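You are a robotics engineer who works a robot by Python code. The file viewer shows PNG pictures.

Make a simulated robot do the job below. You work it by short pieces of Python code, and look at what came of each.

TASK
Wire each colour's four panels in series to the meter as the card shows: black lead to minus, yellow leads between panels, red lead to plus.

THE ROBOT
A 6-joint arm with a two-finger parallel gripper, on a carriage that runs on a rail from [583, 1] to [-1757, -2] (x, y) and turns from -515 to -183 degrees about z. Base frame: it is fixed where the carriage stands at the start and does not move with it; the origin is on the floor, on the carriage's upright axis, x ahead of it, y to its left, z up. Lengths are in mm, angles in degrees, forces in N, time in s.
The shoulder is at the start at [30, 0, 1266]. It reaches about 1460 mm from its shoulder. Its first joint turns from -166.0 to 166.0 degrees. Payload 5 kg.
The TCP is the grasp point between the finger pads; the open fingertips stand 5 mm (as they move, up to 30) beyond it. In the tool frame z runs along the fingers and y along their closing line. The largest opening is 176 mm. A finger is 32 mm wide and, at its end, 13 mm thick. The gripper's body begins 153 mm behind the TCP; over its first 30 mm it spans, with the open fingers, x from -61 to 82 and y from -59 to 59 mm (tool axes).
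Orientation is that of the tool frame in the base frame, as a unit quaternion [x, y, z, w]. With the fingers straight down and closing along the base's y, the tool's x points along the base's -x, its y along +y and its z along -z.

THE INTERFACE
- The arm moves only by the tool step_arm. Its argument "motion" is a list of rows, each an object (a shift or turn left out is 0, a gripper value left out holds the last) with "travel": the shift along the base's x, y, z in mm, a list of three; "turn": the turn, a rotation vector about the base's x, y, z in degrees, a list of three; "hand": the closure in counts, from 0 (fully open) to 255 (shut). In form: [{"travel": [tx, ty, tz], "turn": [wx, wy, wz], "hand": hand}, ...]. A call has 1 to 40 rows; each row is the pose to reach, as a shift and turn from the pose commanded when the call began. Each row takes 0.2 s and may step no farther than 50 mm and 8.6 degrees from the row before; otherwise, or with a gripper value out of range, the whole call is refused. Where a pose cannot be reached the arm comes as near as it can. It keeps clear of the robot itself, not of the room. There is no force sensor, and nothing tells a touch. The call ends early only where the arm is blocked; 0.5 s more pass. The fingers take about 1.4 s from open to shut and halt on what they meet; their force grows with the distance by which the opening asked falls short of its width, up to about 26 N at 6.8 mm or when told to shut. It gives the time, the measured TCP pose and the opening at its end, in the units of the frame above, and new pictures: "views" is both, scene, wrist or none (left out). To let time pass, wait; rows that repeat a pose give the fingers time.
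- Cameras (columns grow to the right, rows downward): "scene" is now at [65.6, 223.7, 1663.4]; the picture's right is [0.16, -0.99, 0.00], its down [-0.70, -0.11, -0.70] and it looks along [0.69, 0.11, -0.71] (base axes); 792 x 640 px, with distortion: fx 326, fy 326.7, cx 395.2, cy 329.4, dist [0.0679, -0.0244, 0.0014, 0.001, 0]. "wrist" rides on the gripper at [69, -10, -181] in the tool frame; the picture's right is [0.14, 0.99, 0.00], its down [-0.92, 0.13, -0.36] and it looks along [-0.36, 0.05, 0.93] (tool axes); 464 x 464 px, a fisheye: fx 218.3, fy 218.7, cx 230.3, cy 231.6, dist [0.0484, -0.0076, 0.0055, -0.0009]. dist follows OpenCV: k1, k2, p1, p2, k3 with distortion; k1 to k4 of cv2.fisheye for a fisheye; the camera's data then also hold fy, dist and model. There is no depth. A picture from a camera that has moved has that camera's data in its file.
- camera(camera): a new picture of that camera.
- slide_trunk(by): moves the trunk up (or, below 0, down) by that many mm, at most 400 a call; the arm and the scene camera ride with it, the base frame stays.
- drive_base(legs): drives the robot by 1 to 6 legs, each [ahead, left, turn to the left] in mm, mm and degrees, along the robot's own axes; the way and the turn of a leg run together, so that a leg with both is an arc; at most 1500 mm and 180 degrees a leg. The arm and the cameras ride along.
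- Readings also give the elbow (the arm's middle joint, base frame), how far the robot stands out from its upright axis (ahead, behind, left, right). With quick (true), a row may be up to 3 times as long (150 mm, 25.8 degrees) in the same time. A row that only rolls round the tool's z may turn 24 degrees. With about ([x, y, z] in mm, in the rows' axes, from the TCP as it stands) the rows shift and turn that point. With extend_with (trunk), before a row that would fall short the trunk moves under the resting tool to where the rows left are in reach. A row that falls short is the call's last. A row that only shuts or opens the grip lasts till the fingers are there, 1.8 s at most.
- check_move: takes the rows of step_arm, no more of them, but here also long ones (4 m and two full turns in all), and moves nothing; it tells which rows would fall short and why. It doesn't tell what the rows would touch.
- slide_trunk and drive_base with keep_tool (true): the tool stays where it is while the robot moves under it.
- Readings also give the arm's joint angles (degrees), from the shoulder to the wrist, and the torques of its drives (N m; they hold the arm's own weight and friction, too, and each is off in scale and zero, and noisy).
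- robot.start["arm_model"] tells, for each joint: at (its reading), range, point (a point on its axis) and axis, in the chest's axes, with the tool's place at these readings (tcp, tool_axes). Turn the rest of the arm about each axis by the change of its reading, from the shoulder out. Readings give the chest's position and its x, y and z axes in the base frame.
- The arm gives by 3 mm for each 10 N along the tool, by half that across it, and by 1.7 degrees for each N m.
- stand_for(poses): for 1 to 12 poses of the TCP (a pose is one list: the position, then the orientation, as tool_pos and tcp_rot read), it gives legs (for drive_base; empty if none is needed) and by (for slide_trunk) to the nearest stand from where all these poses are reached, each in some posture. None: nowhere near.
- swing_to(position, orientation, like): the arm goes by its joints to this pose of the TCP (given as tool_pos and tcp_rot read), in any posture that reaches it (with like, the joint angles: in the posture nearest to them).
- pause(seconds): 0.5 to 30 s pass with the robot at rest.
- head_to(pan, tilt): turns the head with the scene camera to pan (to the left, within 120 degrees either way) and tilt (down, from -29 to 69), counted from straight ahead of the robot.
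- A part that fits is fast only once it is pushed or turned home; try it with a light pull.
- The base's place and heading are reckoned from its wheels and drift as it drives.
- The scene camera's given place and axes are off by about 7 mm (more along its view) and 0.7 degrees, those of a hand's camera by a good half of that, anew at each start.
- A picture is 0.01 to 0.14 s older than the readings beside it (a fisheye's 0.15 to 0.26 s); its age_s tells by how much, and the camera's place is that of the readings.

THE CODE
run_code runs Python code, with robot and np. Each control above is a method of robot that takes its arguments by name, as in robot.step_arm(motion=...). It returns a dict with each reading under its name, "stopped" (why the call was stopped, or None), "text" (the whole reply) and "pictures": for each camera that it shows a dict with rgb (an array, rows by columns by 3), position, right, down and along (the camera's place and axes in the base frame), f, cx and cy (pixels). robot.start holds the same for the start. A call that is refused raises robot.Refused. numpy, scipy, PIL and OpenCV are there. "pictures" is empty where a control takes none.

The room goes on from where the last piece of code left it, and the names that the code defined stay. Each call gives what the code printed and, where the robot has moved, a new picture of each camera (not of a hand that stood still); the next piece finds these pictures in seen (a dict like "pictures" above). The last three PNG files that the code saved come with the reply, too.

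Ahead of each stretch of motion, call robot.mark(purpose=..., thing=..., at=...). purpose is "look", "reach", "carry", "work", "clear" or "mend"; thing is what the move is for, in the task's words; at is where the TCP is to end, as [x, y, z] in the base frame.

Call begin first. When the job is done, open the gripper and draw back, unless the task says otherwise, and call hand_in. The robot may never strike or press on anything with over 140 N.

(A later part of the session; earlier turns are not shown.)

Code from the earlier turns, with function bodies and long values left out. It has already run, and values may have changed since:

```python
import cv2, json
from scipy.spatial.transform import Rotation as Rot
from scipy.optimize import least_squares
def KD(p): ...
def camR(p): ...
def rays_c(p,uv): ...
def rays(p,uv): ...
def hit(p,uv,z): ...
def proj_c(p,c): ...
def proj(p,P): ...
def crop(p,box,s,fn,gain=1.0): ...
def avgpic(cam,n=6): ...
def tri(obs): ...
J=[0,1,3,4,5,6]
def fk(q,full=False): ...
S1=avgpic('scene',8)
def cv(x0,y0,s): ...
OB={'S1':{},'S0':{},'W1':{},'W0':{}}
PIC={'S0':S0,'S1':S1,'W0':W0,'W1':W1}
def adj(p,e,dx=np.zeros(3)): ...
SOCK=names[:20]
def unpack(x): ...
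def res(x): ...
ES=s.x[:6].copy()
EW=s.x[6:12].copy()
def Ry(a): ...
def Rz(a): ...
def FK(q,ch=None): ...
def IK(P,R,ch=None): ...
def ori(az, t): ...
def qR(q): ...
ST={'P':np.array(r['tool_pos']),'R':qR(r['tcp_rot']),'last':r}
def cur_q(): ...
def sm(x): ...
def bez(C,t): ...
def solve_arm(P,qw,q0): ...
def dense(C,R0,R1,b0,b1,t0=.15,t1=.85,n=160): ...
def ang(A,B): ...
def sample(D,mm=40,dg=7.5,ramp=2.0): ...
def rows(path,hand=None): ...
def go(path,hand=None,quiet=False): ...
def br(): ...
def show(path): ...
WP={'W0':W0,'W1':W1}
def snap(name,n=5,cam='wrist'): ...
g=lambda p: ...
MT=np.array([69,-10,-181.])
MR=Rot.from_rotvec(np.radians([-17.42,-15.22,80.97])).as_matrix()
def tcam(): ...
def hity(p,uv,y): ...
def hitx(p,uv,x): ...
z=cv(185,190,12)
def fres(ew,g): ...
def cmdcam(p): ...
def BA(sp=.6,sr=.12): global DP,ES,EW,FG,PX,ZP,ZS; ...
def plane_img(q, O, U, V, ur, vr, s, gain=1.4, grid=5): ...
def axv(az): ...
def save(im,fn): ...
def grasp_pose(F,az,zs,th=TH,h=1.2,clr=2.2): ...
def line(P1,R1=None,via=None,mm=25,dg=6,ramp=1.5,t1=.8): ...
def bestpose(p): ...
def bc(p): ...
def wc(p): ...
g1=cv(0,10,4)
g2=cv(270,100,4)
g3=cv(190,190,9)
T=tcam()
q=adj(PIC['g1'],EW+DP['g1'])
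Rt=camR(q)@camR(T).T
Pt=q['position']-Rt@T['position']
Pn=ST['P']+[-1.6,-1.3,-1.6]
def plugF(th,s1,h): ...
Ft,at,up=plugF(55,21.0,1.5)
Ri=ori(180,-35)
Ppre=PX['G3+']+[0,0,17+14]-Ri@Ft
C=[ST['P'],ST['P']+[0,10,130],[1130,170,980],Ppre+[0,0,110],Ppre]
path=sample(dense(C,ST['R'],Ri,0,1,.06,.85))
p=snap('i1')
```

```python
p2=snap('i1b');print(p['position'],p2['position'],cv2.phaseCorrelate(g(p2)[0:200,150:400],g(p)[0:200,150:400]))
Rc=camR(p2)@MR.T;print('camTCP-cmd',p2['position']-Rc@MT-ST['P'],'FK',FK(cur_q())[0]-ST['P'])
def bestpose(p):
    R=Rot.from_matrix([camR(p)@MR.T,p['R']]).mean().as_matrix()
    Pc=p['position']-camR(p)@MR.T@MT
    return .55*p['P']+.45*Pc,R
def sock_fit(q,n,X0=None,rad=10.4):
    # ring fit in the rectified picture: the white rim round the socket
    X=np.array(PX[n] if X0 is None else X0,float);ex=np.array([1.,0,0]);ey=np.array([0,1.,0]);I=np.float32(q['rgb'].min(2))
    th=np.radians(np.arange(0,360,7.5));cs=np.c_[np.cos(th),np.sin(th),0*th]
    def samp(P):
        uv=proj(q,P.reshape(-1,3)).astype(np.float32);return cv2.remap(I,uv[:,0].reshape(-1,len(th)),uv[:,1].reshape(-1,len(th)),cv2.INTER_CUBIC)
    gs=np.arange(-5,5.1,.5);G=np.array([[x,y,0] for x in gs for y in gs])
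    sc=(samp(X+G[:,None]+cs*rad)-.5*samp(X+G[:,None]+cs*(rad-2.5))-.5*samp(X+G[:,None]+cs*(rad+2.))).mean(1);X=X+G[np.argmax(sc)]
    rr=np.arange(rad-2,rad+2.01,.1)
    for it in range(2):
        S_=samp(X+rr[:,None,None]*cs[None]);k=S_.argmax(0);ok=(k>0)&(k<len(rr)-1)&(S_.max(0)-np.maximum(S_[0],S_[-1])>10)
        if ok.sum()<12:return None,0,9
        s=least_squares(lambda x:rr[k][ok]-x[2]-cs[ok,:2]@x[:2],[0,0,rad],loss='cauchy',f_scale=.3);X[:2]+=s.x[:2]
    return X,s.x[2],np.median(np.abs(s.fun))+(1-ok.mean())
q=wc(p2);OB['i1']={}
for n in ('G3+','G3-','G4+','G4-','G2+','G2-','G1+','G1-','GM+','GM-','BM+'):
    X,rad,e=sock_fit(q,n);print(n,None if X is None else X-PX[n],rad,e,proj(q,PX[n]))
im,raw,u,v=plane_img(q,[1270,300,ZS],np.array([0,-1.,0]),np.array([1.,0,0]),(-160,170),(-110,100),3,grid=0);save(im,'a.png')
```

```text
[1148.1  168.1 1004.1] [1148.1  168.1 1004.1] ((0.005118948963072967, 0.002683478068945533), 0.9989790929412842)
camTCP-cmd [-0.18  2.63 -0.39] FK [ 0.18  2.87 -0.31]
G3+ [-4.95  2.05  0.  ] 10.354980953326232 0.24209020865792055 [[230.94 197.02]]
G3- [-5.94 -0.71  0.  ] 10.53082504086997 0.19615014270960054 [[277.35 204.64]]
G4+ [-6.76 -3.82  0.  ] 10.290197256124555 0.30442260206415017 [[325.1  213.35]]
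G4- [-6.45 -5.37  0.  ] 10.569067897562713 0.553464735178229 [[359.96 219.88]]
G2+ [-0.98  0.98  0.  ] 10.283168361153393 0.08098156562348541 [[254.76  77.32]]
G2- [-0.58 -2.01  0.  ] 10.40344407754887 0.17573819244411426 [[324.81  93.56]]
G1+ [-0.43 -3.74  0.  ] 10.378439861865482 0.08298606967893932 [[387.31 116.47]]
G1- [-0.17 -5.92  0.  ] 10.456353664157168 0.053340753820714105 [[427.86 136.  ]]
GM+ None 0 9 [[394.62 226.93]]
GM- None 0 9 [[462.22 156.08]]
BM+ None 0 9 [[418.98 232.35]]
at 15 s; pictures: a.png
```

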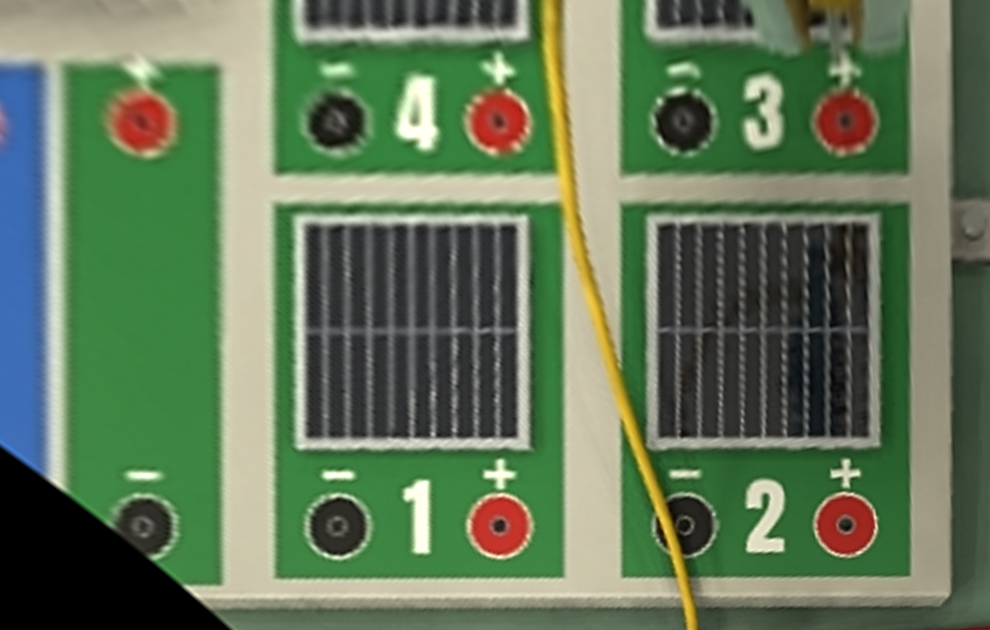

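```python
for n in ('G3+','G3-','G4+','G4-','G2+','G2-','G1+','G1-'):
    X,rad,e=sock_fit(q,n,PX[n]+[-3,-2,0]);OB['i1'][n]=tuple(proj(q,X)[0])
PIC['i1']=bc(p2)
for k in ('W0','W1','a1','a2','g1'):PIC[k]=bc(WP[k])
crop(p2,(30,0,240,200),5,'a.png',1.4);crop(p2,(310,0,430,70),8,'b.png',1.4)
BA(1.0,.12)
print([PX[n] for n in ('tFR','cBR','y6R','y6f','y5R','G3+','G3-','G2+','G1-','B2-','r2R','r2L')])
print(proj(wc(p2),[PX['r2R'],PX['r2L']]))
```

```text
cost 114.76345704579069 ES [ 1.79 -2.47 -1.28  0.42  0.2  -0.38] EW [-1.84 -1.16 -1.18  0.07  0.1  -0.18] drive [-2.   -1.16  0.29] ZS 825.3036641279525 ZP 803.4689341303011 FG [15.56  4.52 42.33 29.16 -0.08]
sd [2.23 2.08 1.91 0.1  0.11 0.08 0.34 0.39 0.68 0.1  0.08 0.06 1.6  1.03 0.48 1.08 1.02 0.11 0.54 0.41 1.06 0.23]
S1 0.14 [-0.02  0.02  0.02 -0.01  0.03  0.02] {}
S0 0.19 [ 0.03 -0.03 -0.03  0.02 -0.02 -0.03] {}
W1 0.19 [ 0.43 -0.47  0.75  0.03 -0.1  -0.17] {}
W0 0.29 [-0.18  0.04 -0.75 -0.03 -0.01 -0.13] {}
a1 0.24 [-1.64 -0.15  1.22 -0.15 -0.19  0.24] {}
a2 0.26 [-0.23  0.66  0.27 -0.04  0.25 -0.  ] {}
g1 0.21 [ 0.21  1.55  0.38 -0.01 -0.02 -0.  ] {}
i1 0.1 [-0.42  2.07 -1.99 -0.08  0.01  0.09] {}
[array([ 902.04, -349.63,  796.08]), array([1221.5 , -334.51,  802.25]), array([1127.31,  -97.38,  803.68]), array([1126.7 , -111.49,  807.34]), array([999.27,   8.02, 803.7 ]), array([1335.91,  178.22,  825.3 ]), array([1336.08,  234.33,  825.31]), array([1196.6 ,  178.53,  825.3 ]), array([1196.13,  354.48,  825.3 ]), array([1195.42,  724.97,  825.31]), array([1169.64,  -20.18,  803.55]), array([1134.98,  283.03,  803.36])]
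[[ 51.94  46.3 ]
 [390.9   41.86]]
at 15 s; pictures: a.png, b.png
```

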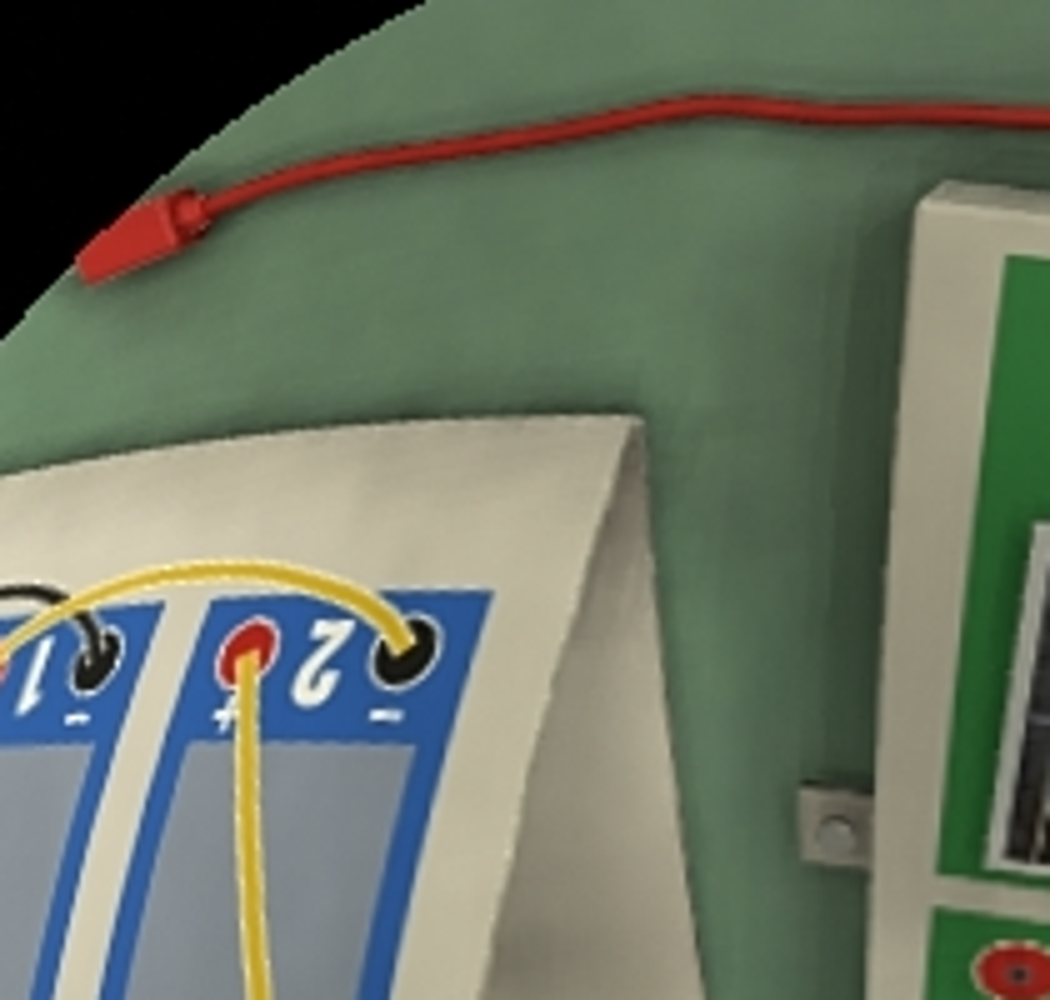

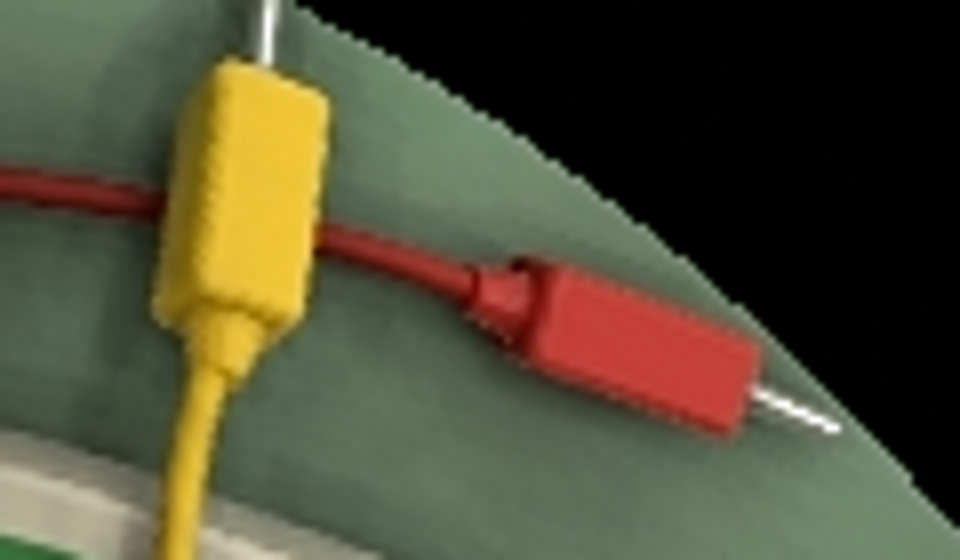

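```python
i1a=cv(30,0,5);i1b=cv(310,0,8)
OB['i1'].update({'r2L':i1b(636,346),'r2R':i1a(136,240),'cB1-':i1a(97,658)})
# automatic socket centres in the scene pictures
def disc_fit(q,X,red,rad=9.8):
    im,raw,u,v=plane_img(q,X,np.array([1.,0,0]),np.array([0,1.,0]),(-16,16),(-16,16),4,grid=0)
    f=(raw[...,0]-np.maximum(raw[...,1],raw[...,2])) if red else -raw.max(2)
    uu,vv=np.meshgrid(u,v);c_=np.zeros(2)
    for i in range(4):
        d=np.hypot(uu-c_[0],vv-c_[1]);lo=np.median(f[(d>12)&(d<14)]);hi=np.median(f[(d<7)&(d>3)]);w=np.clip(((f-lo)/(hi-lo)-.35)/.4,0,1)*(d<12.5);w[d<5]=1
        c_=np.array([(w*uu).sum(),(w*vv).sum()])/w.sum()
    return X+np.r_[c_,0]
for k in ('S0','S1'):
    q=adj(PIC[k],ES);dd=[]
    for n in SOCK:
        X=hit(q,[OB[k][n]],ZS)[0];uv=proj(q,disc_fit(q,X,n[-1]=='+'))[0];dd.append(uv-OB[k][n]);OB[k][n]=tuple((uv+OB[k][n])/2)
    print(k,np.mean(dd,0),np.std(dd,0))
BA(1.0,.12)
print({n:PX[n] for n in SOCK})
print([PX[n] for n in ('tFR','cBR','y6R','y6f','y5R','r2R','r2L')])
crop(p2,(212,185,256,250),16,'a.png',2.0)
```

```text
S0 [-0.22  0.08] [0.29 0.21]
S1 [0.09 0.07] [0.11 0.09]
cost 121.21015496662581 ES [ 1.15 -1.8  -1.21  0.43  0.22 -0.4 ] EW [-1.65 -0.83 -1.47  0.14  0.05 -0.21] drive [-1.84 -1.04  0.28] ZS 825.1340413790095 ZP 803.0996871120562 FG [15.56  4.34 42.45 29.05 -0.06]
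sd [2.2  2.04 1.9  0.1  0.11 0.08 0.32 0.37 0.67 0.09 0.08 0.06 1.59 1.03 0.48 1.06 0.98 0.11 0.53 0.4  1.06 0.23]
S1 0.13 [-0.01  0.01  0.01 -0.    0.02  0.  ] {}
S0 0.16 [ 0.02 -0.02 -0.01  0.01 -0.01 -0.01] {}
W1 0.2 [ 0.32 -0.32  0.94 -0.02 -0.07 -0.19] {}
W0 0.3 [-0.24  0.06 -0.88 -0.05 -0.   -0.12] {}
a1 0.24 [-1.67 -0.07  1.39 -0.18 -0.18  0.24] {}
a2 0.28 [-0.53  0.94  0.7  -0.03  0.26  0.04] {}
g1 0.22 [ 0.03  1.69  0.8  -0.02 -0.01  0.  ] {}
i1 0.19 [-0.28  2.73 -3.16 -0.01 -0.11 -0.04] {}
{'B3-': array([1334.78,  725.21,  825.13]), 'B3+': array([1334.81,  669.56,  825.13]), 'B4-': array([1335.74,  605.41,  825.14]), 'B4+': array([1335.58,  549.2 ,  825.13]), 'BM+': array([1336.54,  482.76,  825.14]), 'GM+': array([1336.43,  422.61,  825.14]), 'G4-': array([1336.21,  354.9 ,  825.13]), 'B2-': array([1194.92,  725.02,  825.13]), 'B2+': array([1195.08,  669.39,  825.13]), 'B1-': array([1195.6 ,  605.4 ,  825.13]), 'B1+': array([1194.97,  549.43,  825.13]), 'BM-': array([1195.67,  482.34,  825.14]), 'GM-': array([1194.8 ,  421.92,  825.13]), 'G1-': array([1195.53,  354.83,  825.13]), 'G4+': array([1336.45,  298.86,  825.13]), 'G3-': array([1336.22,  234.27,  825.13]), 'G3+': array([1336.26,  177.96,  825.13]), 'G1+': array([1195.69,  298.6 ,  825.13]), 'G2-': array([1195.88,  234.46,  825.14]), 'G2+': array([1196.06,  178.24,  825.13])}
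[array([ 902.19, -349.91,  795.91]), array([1221.87, -334.6 ,  802.18]), array([1127.47,  -97.36,  803.3 ]), array([1126.89, -111.37,  807.12]), array([999.29,   8.02, 803.32]), array([1170.54,  -20.  ,  802.92]), array([1135.14,  283.79,  803.04])]
at 15 s; pictures: a.png
```

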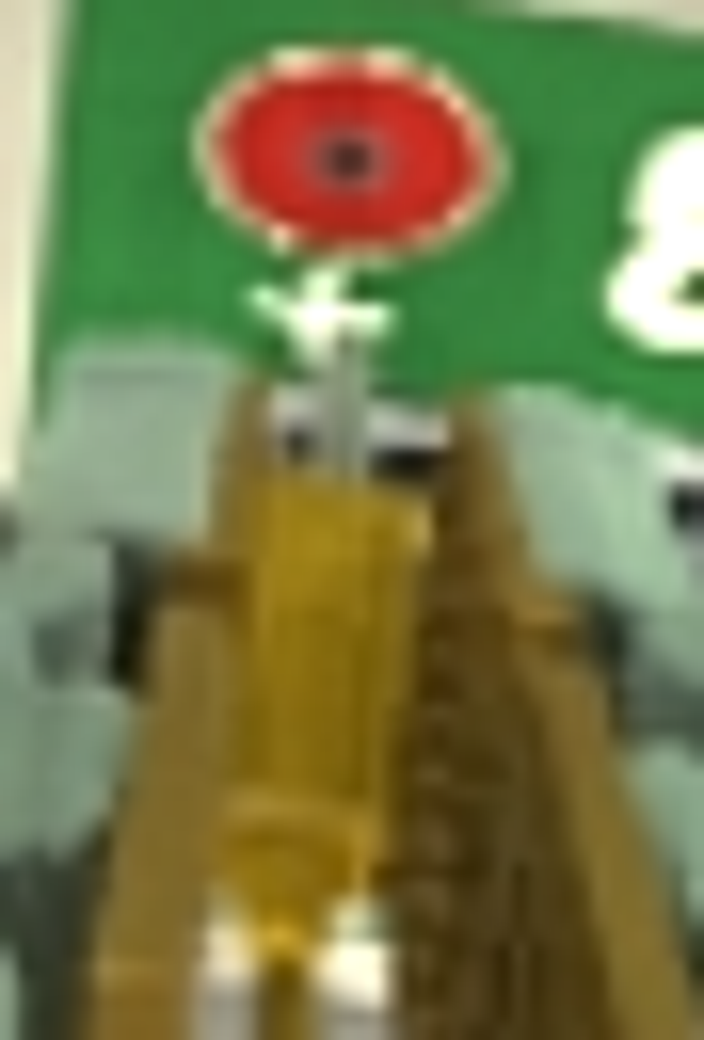

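```python
NOM={'G2+':(-70,-273),'G2-':(-70,-217),'G1+':(-70,-153),'G1-':(-70,-97),'GM-':(-70,-30),'BM-':(-70,30),'B1+':(-70,97),'B1-':(-70,153),'B2+':(-70,217),'B2-':(-70,273),
'G3+':(70,-273),'G3-':(70,-217),'G4+':(70,-153),'G4-':(70,-97),'GM+':(70,-30),'BM+':(70,30),'B4+':(70,97),'B4-':(70,153),'B3+':(70,217),'B3-':(70,273)}
f_=lambda x:np.ravel([x[3]*(Rz(x[2])[:2,:2]@NOM[n])+x[:2]-PX[n][:2] for n in SOCK])
s=least_squares(f_,[1265,452,0,1]);print(s.x.tolist(),s.fun.reshape(-1,2).T)
RK=s.x.copy();ZK=824.0
SK={n:np.r_[Rz(RK[2])[:2,:2]@NOM[n]+RK[:2],ZK] for n in SOCK}
def locate(p,skip=(),d0=np.zeros(3),verbose=True):
    # pose of the tool against the socket grid; returns camera, tool position, tool axes
    q0=wc(p);R0=camR(q0);e=np.r_[R0.T@d0,0,0,0];used={}
    for it in range(3):
        q=adj(q0,e);used={}
        for n in SOCK:
            uv=proj(q,SK[n])[0]
            if n in skip or np.hypot(uv[0]-232,uv[1]-232)>235 or uv.min()<12 or uv[0]>452 or uv[1]>330 or np.linalg.norm(SK[n]-q['position'])>400:continue
            X,rad,er=sock_fit(q,n,SK[n],rad=10.8)
            if X is not None and er<.62 and abs(rad-10.8)<.8:used[n]=(proj(q,X)[0],er,rad)
        def rs(e):
            qq=adj(q0,e);return np.r_[np.ravel([(proj(qq,SK[n])[0]-u[0])/(.12+.4*u[1]) for n,u in used.items()]),(e[:3]-R0.T@d0)/3,e[3:]/.2]
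        s=least_squares(rs,e,loss='soft_l1');e=s.x
    q=adj(q0,e);T=tcam();Rt=camR(q)@camR(T).T;Pt=q['position']-Rt@T['position']
    if verbose:print('used',{n:(np.round(proj(q,SK[n])[0]-u[0],1).tolist(),round(u[2],1)) for n,u in used.items()},'\n tool-read',Pt-bestpose(p)[0],'tool-cmd',Pt-p['cmdP'],'rot-cmd',np.degrees(Rot.from_matrix(Rt@p['cmdR'].T).as_rotvec()))
    return q,Pt,Rt
q,Pt,Rt=locate(p2,d0=np.array([0,0,3.]))
T=tcam();print(T['position'])
qg=adj(PIC['g1'],EW+DP['g1']);Rg_=camR(qg)@camR(T).T;Pg_=qg['position']-Rg_@T['position']+[-1.6,-1.3,-1.6];C1t=np.array([-16,0,30.])
for n in ('y6f','y6R'):
    X=Rg_.T@(PX[n]-Pg_)-C1t;print(n,'along',X@at,'up',X@up,'y',X[1])
def inhand(p,hax,th=55,fn=None,s=12):
    t=np.radians(th);at=np.array([np.cos(t),0,np.sin(t)]);up=np.array([np.sin(t),0,-np.cos(t)]);T=tcam();T['rgb']=p['rgb']
    return plane_img(T,C1t+up*hax,np.array([0,1.,0]),at,(-14,14),(-15,50),s,gain=1.8)[0]
save(np.hstack([inhand(WP['h1'],10),inhand(p2,10),inhand(WP['h1'],4),inhand(p2,4)]),'a.png')
```

```text
[1265.6614431966539, 452.01821661448673, 0.11739110135323137, 1.0023398080582337] [[ 0.48  0.57 -0.23  0.05 -0.78 -0.55 -0.18  0.02 -0.03 -0.42  0.33 -0.24  0.76  0.17 -0.31  0.05  0.12  0.12  0.06  0.  ]
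 [ 0.59  0.11  0.11  0.18 -0.53 -0.52  0.03  0.49 -0.01 -0.16 -0.33 -0.39 -0.12 -0.18 -0.06  0.39  0.56 -0.08 -0.09 -0.01]]
used {'GM+': ([-0.2, 0.0], np.float64(10.8)), 'G4-': ([-0.0, -0.1], np.float64(11.0)), 'G1-': ([-0.1, 0.0], np.float64(10.9)), 'G4+': ([-0.0, -0.0], np.float64(10.7)), 'G3-': ([0.2, 0.1], np.float64(11.0)), 'G3+': ([0.3, 0.1], np.float64(10.7)), 'G1+': ([0.0, 0.0], np.float64(10.8)), 'G2-': ([0.0, -0.0], np.float64(10.8)), 'G2+': ([-0.1, -0.1], np.float64(10.7))} 
 tool-read [-0.56  0.37  2.26] tool-cmd [-1.49  3.87  2.3 ] rot-cmd [ 0.04 -0.11  0.2 ]
[  70.06  -11.82 -182.08]
y6f along 21.20277760843745 up 8.880044688551326 y 0.3438897945008214
y6R along 7.158814978021079 up 5.140536605202194 y 0.12948659775335863
at 15 s; pictures: a.png
```

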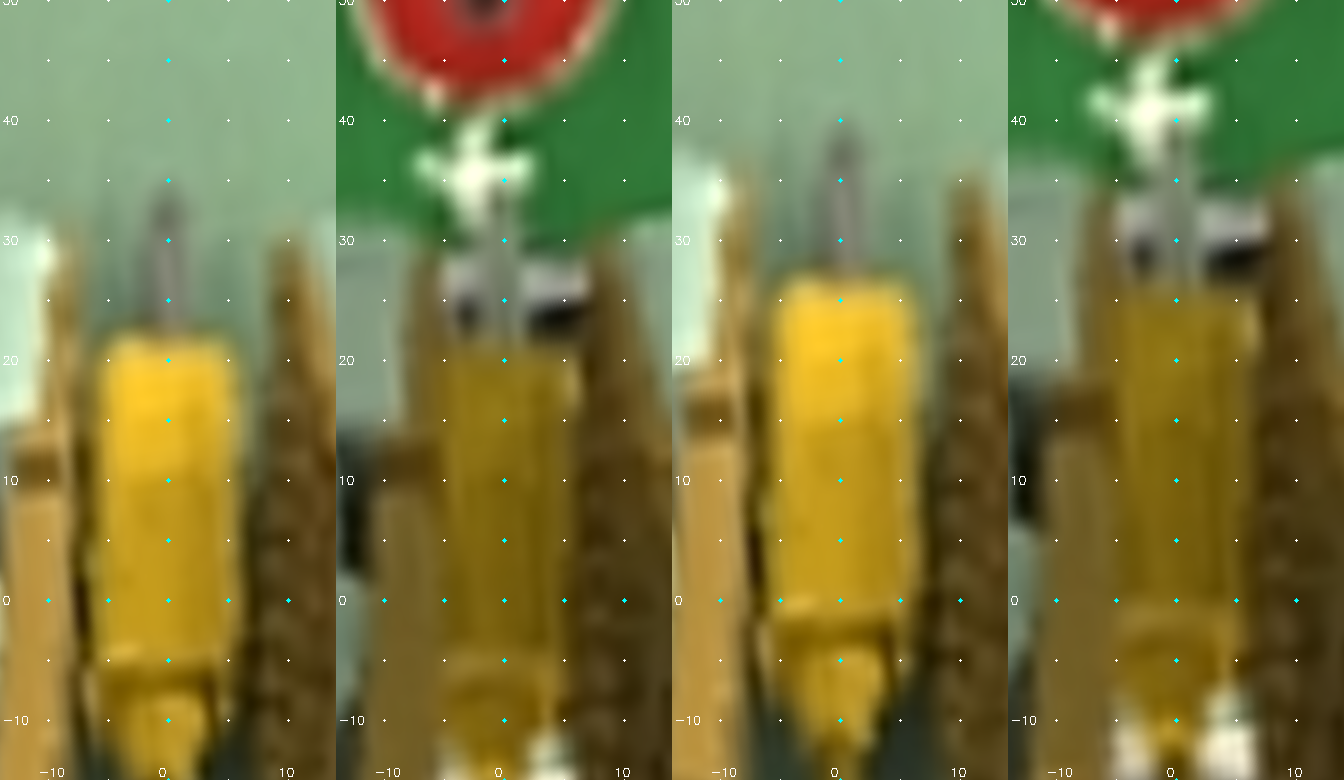

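```python
HP={'hax':4.0,'al':40.0,'y':0.2,'th':55}
def tipt():
    t=np.radians(HP['th']);at=np.array([np.cos(t),0,np.sin(t)]);up=np.array([np.sin(t),0,-np.cos(t)])
    return C1t+up*HP['hax']+at*HP['al']+[0,HP['y'],0]
def status(name,n,fn='a.png',d0=None):
    global LOC
    p=snap(name);q,Pt,Rt=locate(p,skip=(n,),d0=LOC['d'] if d0 is None else d0,verbose=False)
    tip=Pt+Rt@tipt();LOC={'d':Pt-bestpose(p)[0],'tip':tip,'q':q,'Pt':Pt,'Rt':Rt,'off':Pt-ST['P']}
    print(name,'tip-socket',tip-SK[n],'tool-cmd',Pt-ST['P'],'read-cmd',p['P']-ST['P'],'rot',np.degrees(Rot.from_matrix(Rt@ST['R'].T).as_rotvec()),'w',p['w'],'tq',np.array(ST['last']['joint torques'])[J])
    t=np.radians(HP['th']);at=np.array([np.cos(t),0,np.sin(t)]);up=np.array([np.sin(t),0,-np.cos(t)]);T=tcam();T['rgb']=p['rgb']
    im=plane_img(T,C1t+up*HP['hax'],np.array([0,1.,0]),at,(-18,18),(-10,62),9,gain=1.8)[0]
    im2=plane_img(q,SK[n],np.array([0,-1.,0]),np.array([1.,0,0]),(-18,18),(-22,50),9,gain=1.8)[0]
    save(np.hstack([im,im2]),fn);return p
LOC={'d':Pt-bestpose(p2)[0]}
tip=Pt+Rt@tipt();print(tip-SK['G3+'])
robot.mark(purpose="work",thing="yellow plug into green panel 3 plus",at=[float(v) for v in ST['P']+SK['G3+']-tip-[0,0,18]])
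Pn=ST['P']+SK['G3+']+[0,0,3]-tip
go(line(Pn,via=[Pn+[0,0,6]],mm=10,ramp=1));status('j1','G3+');
```

```text
[-2.64  1.12 18.86]
t 15.8 pos [1311.3, 177.2, 881.2] err [0.02 2.24 1.16] rot [ 0.15 -0.02  0.29] w 12.1 q [-18.4  52.6 131.4  16.2 -38.8   2.2] chest [564.1, 0.4, 1265.9]
j1 tip-socket [ 1.11 -1.55 -3.11] tool-cmd [-0.43  2.15 -3.84] read-cmd [0.02 2.24 1.16] rot [ 0.17 -0.18  0.3 ] w 12.1 tq [  2.22 -57.58  -0.4    0.44  -1.23   0.43]
at 16 s; pictures: scene, wrist, a.png
```

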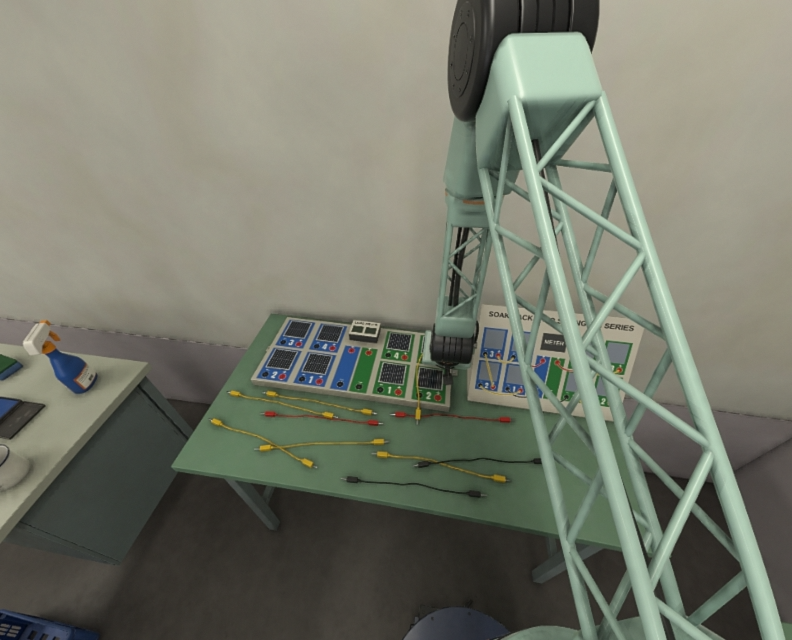

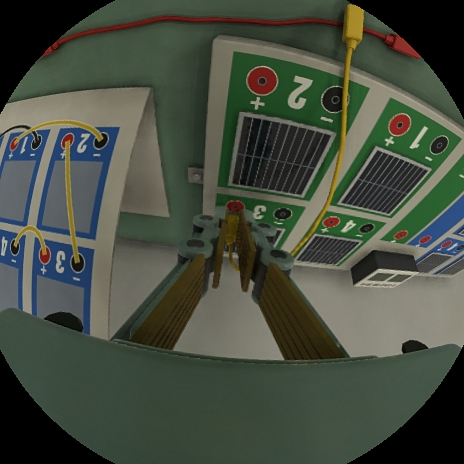

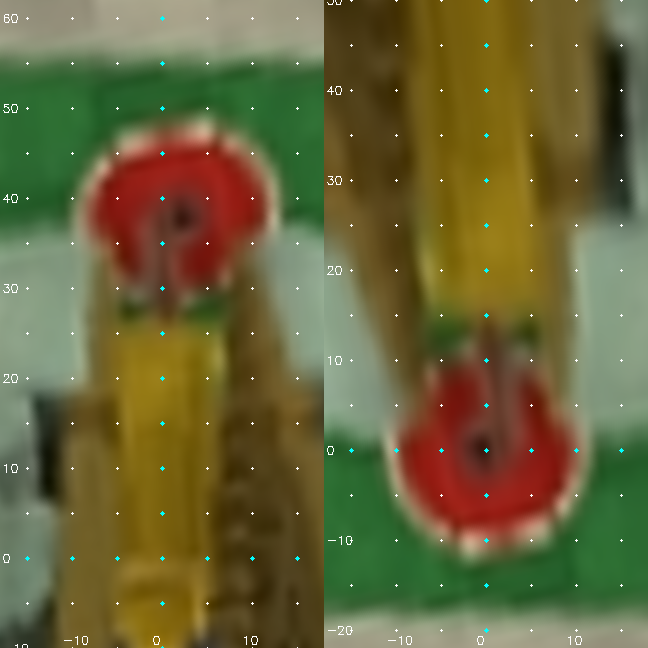

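```python
locate(WP['j1'],skip=('G3+',),d0=LOC['d'])
r=robot.pause(seconds=0.5);ST['last']=r;print(r['text'])
p=status('j2','G3+');locate(p,skip=('G3+',),d0=LOC['d'])
print(cv2.phaseCorrelate(g(WP['j1'])[0:200,150:400],g(p)[0:200,150:400]),p['age_s'])
```

```text
used {'GM+': ([-0.0, -0.1], np.float64(10.8)), 'G4-': ([-0.0, 0.0], np.float64(11.1)), 'G1-': ([-0.1, 0.1], np.float64(10.9)), 'G4+': ([0.1, -0.0], np.float64(10.8)), 'G3-': ([0.2, 0.1], np.float64(10.9)), 'G1+': ([-0.1, 0.0], np.float64(10.8)), 'G2-': ([0.1, -0.0], np.float64(10.8)), 'G2+': ([-0.1, -0.1], np.float64(10.7))} 
 tool-read [-0.86 -0.07 -4.45] tool-cmd [-0.42  2.17 -3.88] rot-cmd [ 0.17 -0.18  0.3 ]
time_s: 16.3
tool_pos: [1311.4, 177.1, 881.1]
tcp_rot: [-0.002, 0.954, 0.003, 0.301]
grip_width: 12.1
joint angles: [-18.3, 52.5, 0.0, 131.3, 16.0, -38.7, 2.3]
joint torques: [2.62, -57.15, 5.57, 0.11, 0.37, -1.18, 0.43]
elbow: [1109.8, 168.5, 1624.9]
trunk travel left (down, up): [-233.0, 117.0]
robot x, y, heading: [562.8, -3.5, -0.1]
stands out: [778.0, 2550.0, 352.0, 247.0]
chest position: [564.0, 0.5, 1265.9]
chest axes: [[1.0, -0.0015, 0.0], [0.0015, 1.0, -0.0001], [0.0, 0.0001, 1.0]]
head pan, tilt: [9.1, 45.5]
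j2 tip-socket [ 0.92 -0.74 -4.49] tool-cmd [-0.74  2.8  -5.27] read-cmd [0.12 2.14 1.06] rot [ 0.3  -0.29  0.38] w 12.1 tq [  2.62 -57.15   0.11   0.37  -1.18   0.43]
used {'GM+': ([-0.1, -0.0], np.float64(10.7)), 'G4-': ([0.2, 0.0], np.float64(11.0)), 'G1-': ([-0.0, 0.0], np.float64(10.9)), 'G4+': ([0.0, -0.0], np.float64(10.9)), 'G3-': ([0.2, 0.2], np.float64(10.9)), 'G1+': ([-0.0, 0.0], np.float64(10.8)), 'G2-': ([0.0, -0.1], np.float64(10.8)), 'G2+': ([-0.0, -0.0], np.float64(10.7))} 
 tool-read [-1.28  0.64 -5.74] tool-cmd [-0.75  2.79 -5.27] rot-cmd [ 0.3  -0.29  0.37]
((-0.3941736150089383, 0.7968870408564896), 0.9123805234527588) 0.219
at 16 s; pictures: scene, wrist, a.png
```

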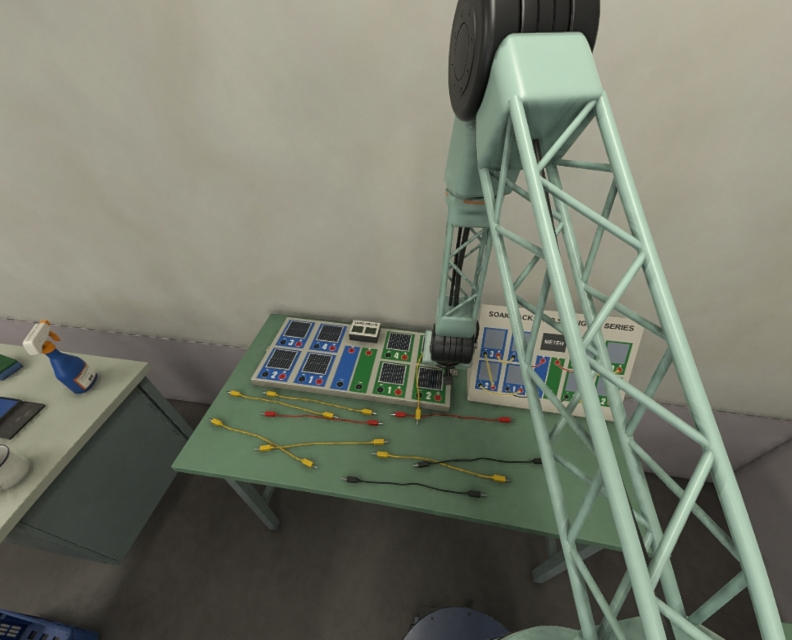

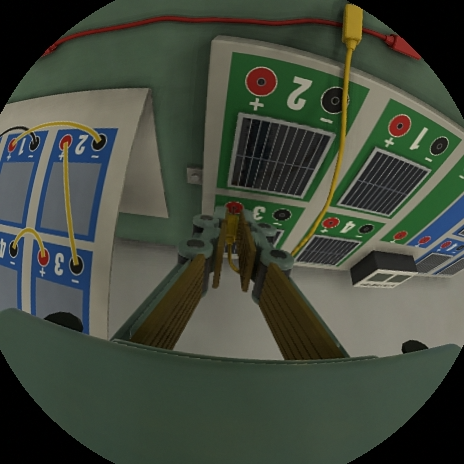

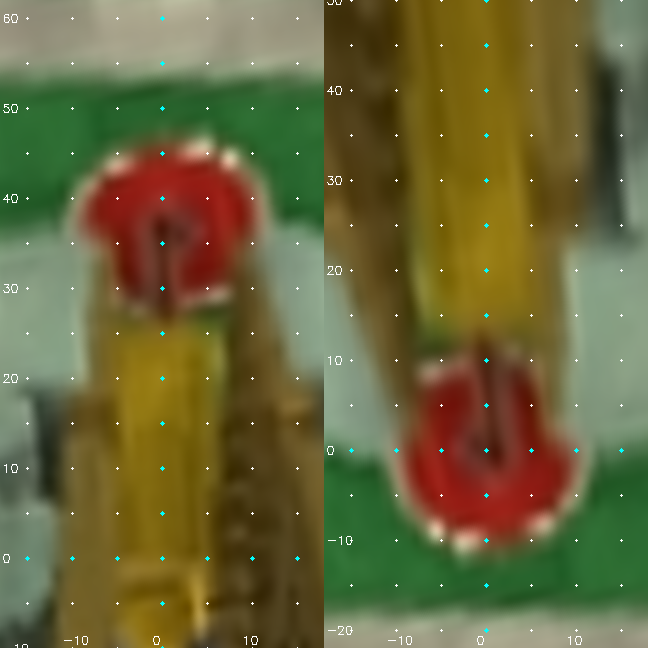

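```python
def settle():
    ST['last']=robot.pause(seconds=0.5)
dz=5.5;ZK+=dz
for n in SK:SK[n][2]=ZK
LOC['d']=LOC['d']+[0,0,dz]
go(line(ST['P']+[0,0.6,-13],mm=6,ramp=1));settle();p=status('j3','G3+')
```

```text
t 17.3 pos [1311.6, 176.2, 869.0] err [0.32 0.64 1.96] rot [ 0.55 -0.28  0.53] w 12.1 q [-18.3  53.7 131.2  15.4 -40.    3. ] chest [563.6, 0.5, 1266.0]
j3 tip-socket [  1.33  -0.13 -14.59] tool-cmd [-0.54  2.54  3.02] read-cmd [0.32 0.64 1.96] rot [ 0.52 -0.52  0.5 ] w 12.1 tq [  4.02 -52.5    1.64   1.12  -0.12   0.36]
at 18 s; pictures: scene, wrist, a.png
```

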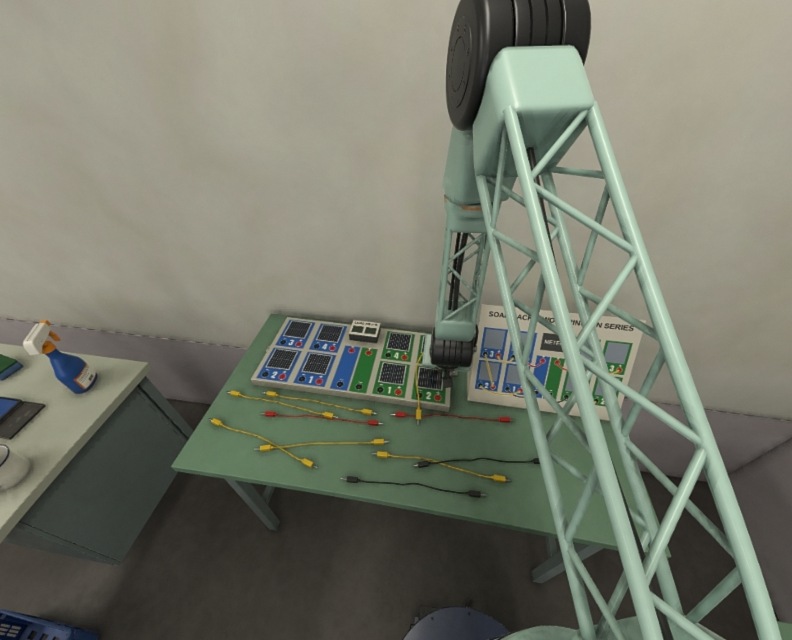

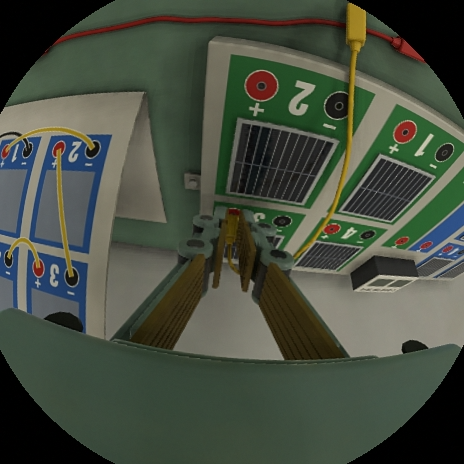

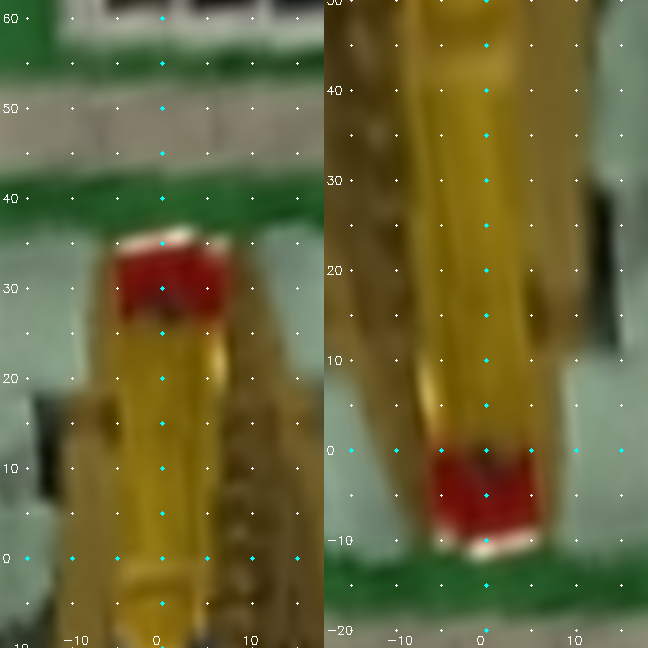

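```python
HP.update(hax=5.3,al=38.9)
go(line(ST['P']+[0,0,-7],mm=5,ramp=.5));settle();p=status('j4','G3+')
```

```text
t 18.3 pos [1312.4, 178.5, 865.0] err [1.12 2.94 4.96] rot [ 0.19 -0.64  0.54] w 12.1 q [-18.4  54.3 131.2  15.5 -40.9   3. ] chest [563.3, 0.4, 1266.0]
j4 tip-socket [  0.25  -0.12 -17.39] tool-cmd [-0.75  2.79  5.93] read-cmd [1.12 2.94 4.96] rot [ 0.29 -0.98  0.48] w 12.1 tq [  2.93 -46.19   2.67   0.81   1.58   0.44]
at 19 s; pictures: scene, wrist, a.png
```

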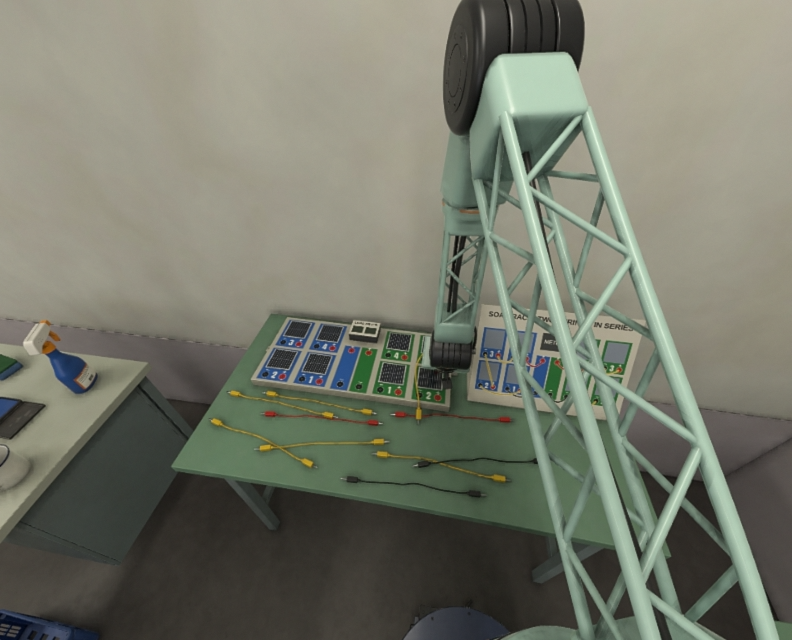

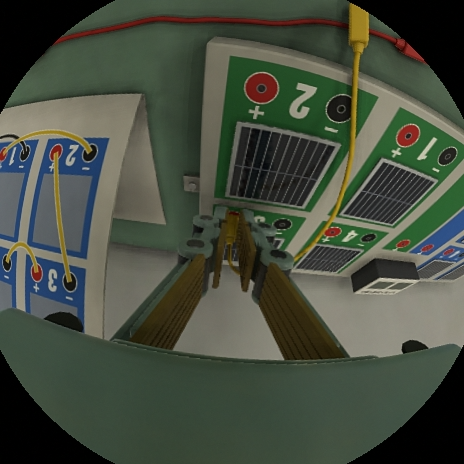

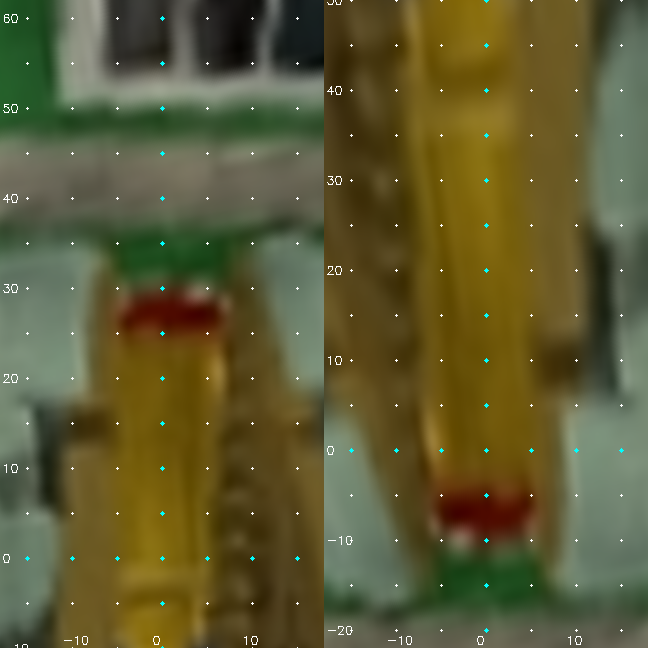

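```python
go([(ST['P']+[0,0,-3],ST['R'])]);settle();p=status('j5','G3+')
```

```text
t 19.2 pos [1312.2, 178.4, 864.9] err [0.92 2.84 7.86] rot [ 0.3  -1.    0.58] w 12.1 q [-18.4  54.4 131.3  15.3 -41.4   3.2] chest [561.9, -0.0, 1265.4]
j5 tip-socket [  0.33  -0.15 -17.43] tool-cmd [-0.9   2.66  8.78] read-cmd [1.02 2.84 7.86] rot [ 0.37 -1.23  0.55] w 12.1 tq [  4.77 -42.42   3.83   1.15   2.48   0.59]
at 20 s; pictures: scene, wrist, a.png
```

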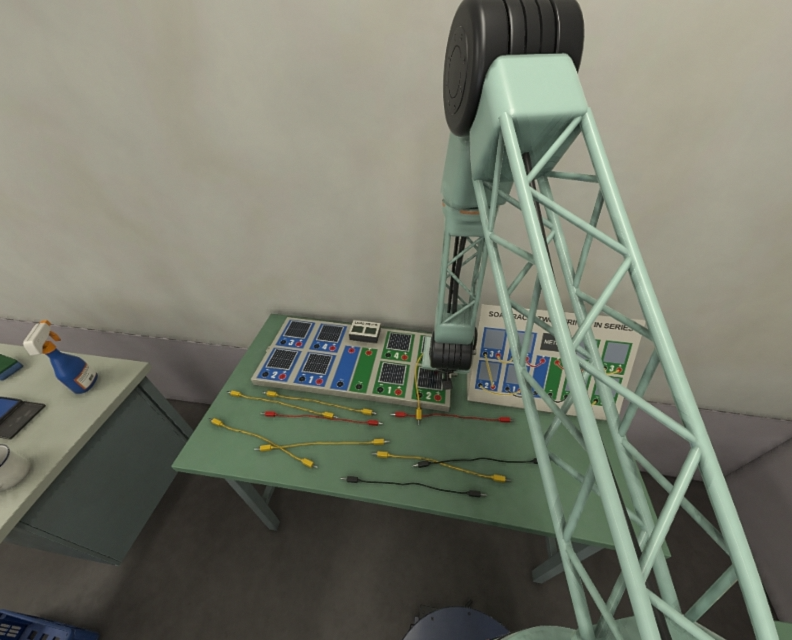

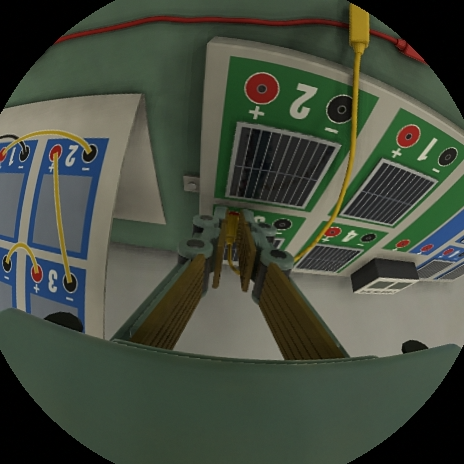

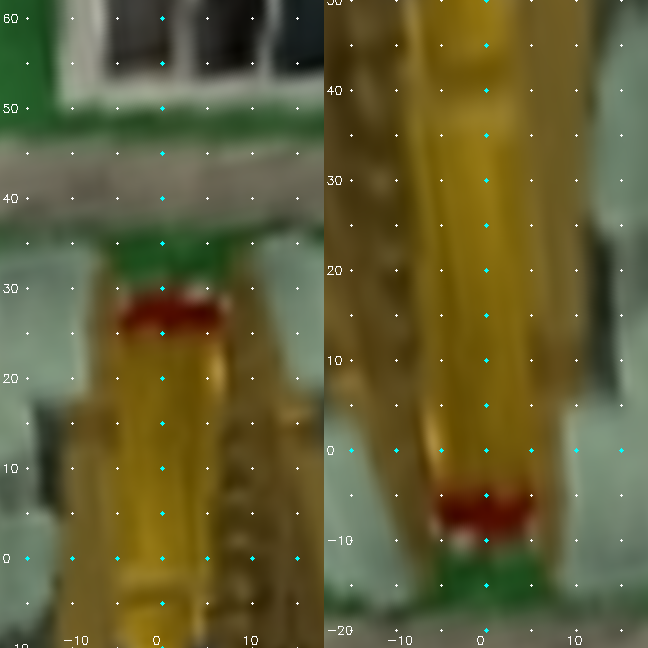

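```python
go(line(ST['P']+[0,0,10],mm=8,ramp=.5));settle();p=status('j6','G3+')
Sx=avgpic('scene',5);crop(Sx,(380,350,460,440),8,'b.png',1.3)
```

```text
t 20.4 pos [1312.9, 178.3, 865.3] err [ 1.62  2.74 -1.74] rot [ 0.44 -0.17  0.5 ] w 12.1 q [-18.2  54.  131.   15.2 -39.9   3. ] chest [562.6, 1.0, 1265.4]
j6 tip-socket [  0.16  -0.12 -17.35] tool-cmd [-0.19  2.49 -0.73] read-cmd [ 1.72  0.74 -0.44] rot [ 0.53 -0.29  0.63] w 12.1 tq [  4.83 -58.02   0.21   1.2   -1.57   0.48]
at 21 s; pictures: scene, wrist, a.png, b.png
```

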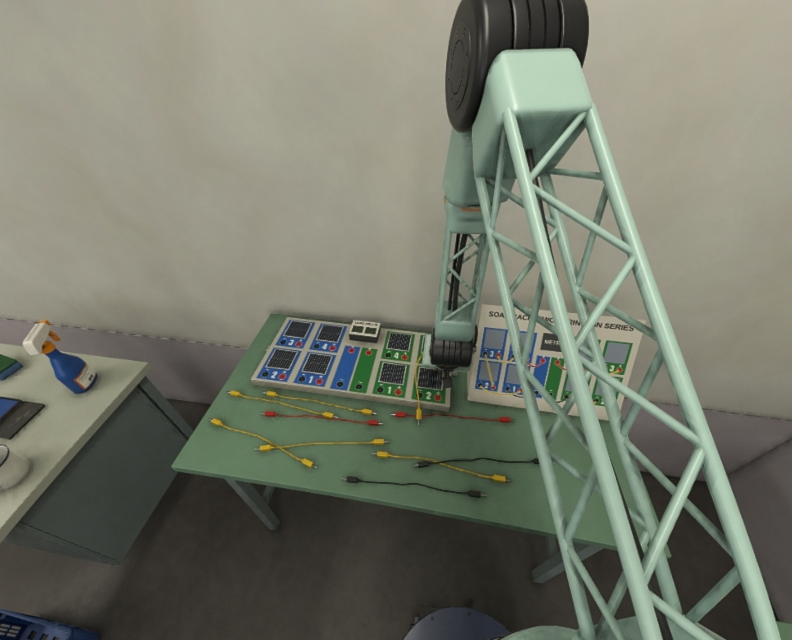

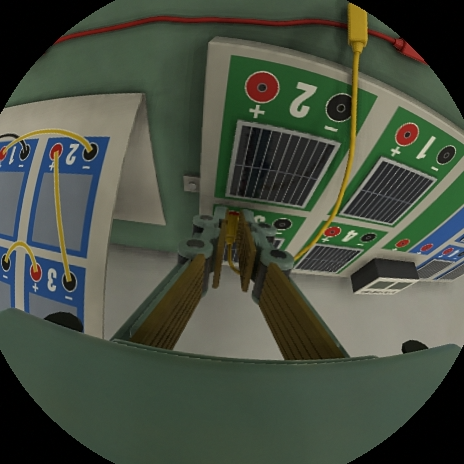

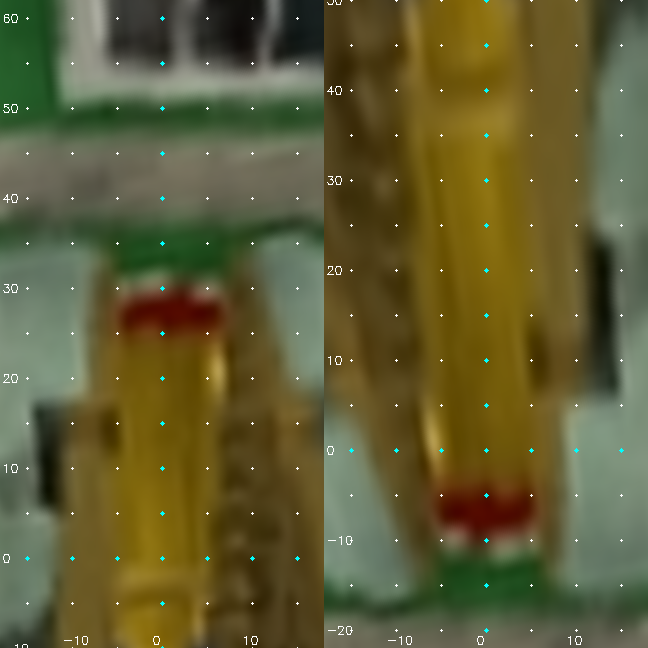

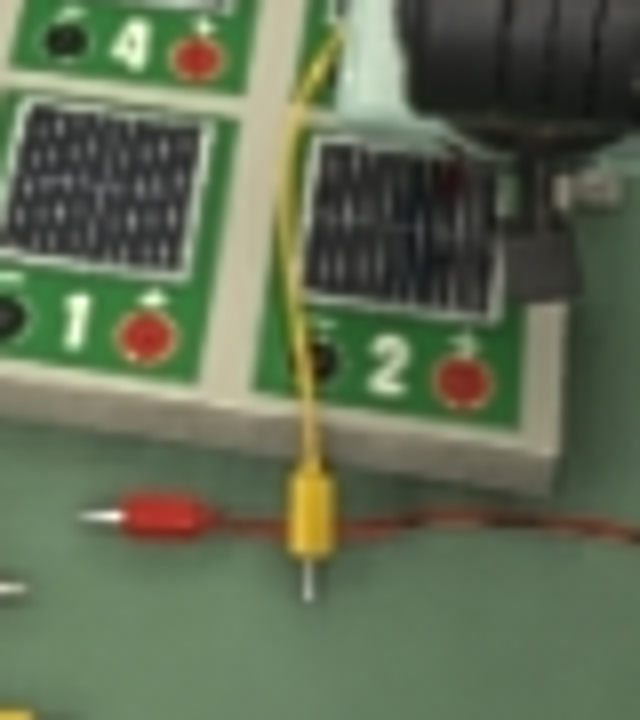

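```python
crop(p,(330,0,390,80),9,'a.png',1.5)
print(proj(adj(S1,ES),[LOC['q']['position']]))
# tie the scene camera to the socket grid
def fit_scene():
    global ES
    obs=[n for n in SOCK]
    s=least_squares(lambda e:np.r_[((proj(adj(S1,e),[SK[n] for n in obs])-[OB['S1'][n] for n in obs])/.15).ravel(),(e[:3]-ES[:3])/3,(e[3:]-ES[3:])/.15],ES);print(s.x,np.abs(s.fun).max());return s.x
ES=fit_scene()
def sc(p): return adj(p,ES)
sb=cv(380,350,8)
print(hit(sc(Sx),[sb(308,600),sb(310,558),sb(312,470),sb(260,525),sb(165,514)],805))
```

```text
[[447.69 380.89]]
[ 2.62 -4.27 -2.07  0.45  0.16 -0.4 ] 1.2229618016901138
[[1111.66  226.48  805.  ]
 [1128.3   227.55  805.  ]
 [1164.51  230.69  805.  ]
 [1138.53  247.17  805.  ]
 [1137.2   282.42  805.  ]]
at 21 s; pictures: a.png
```

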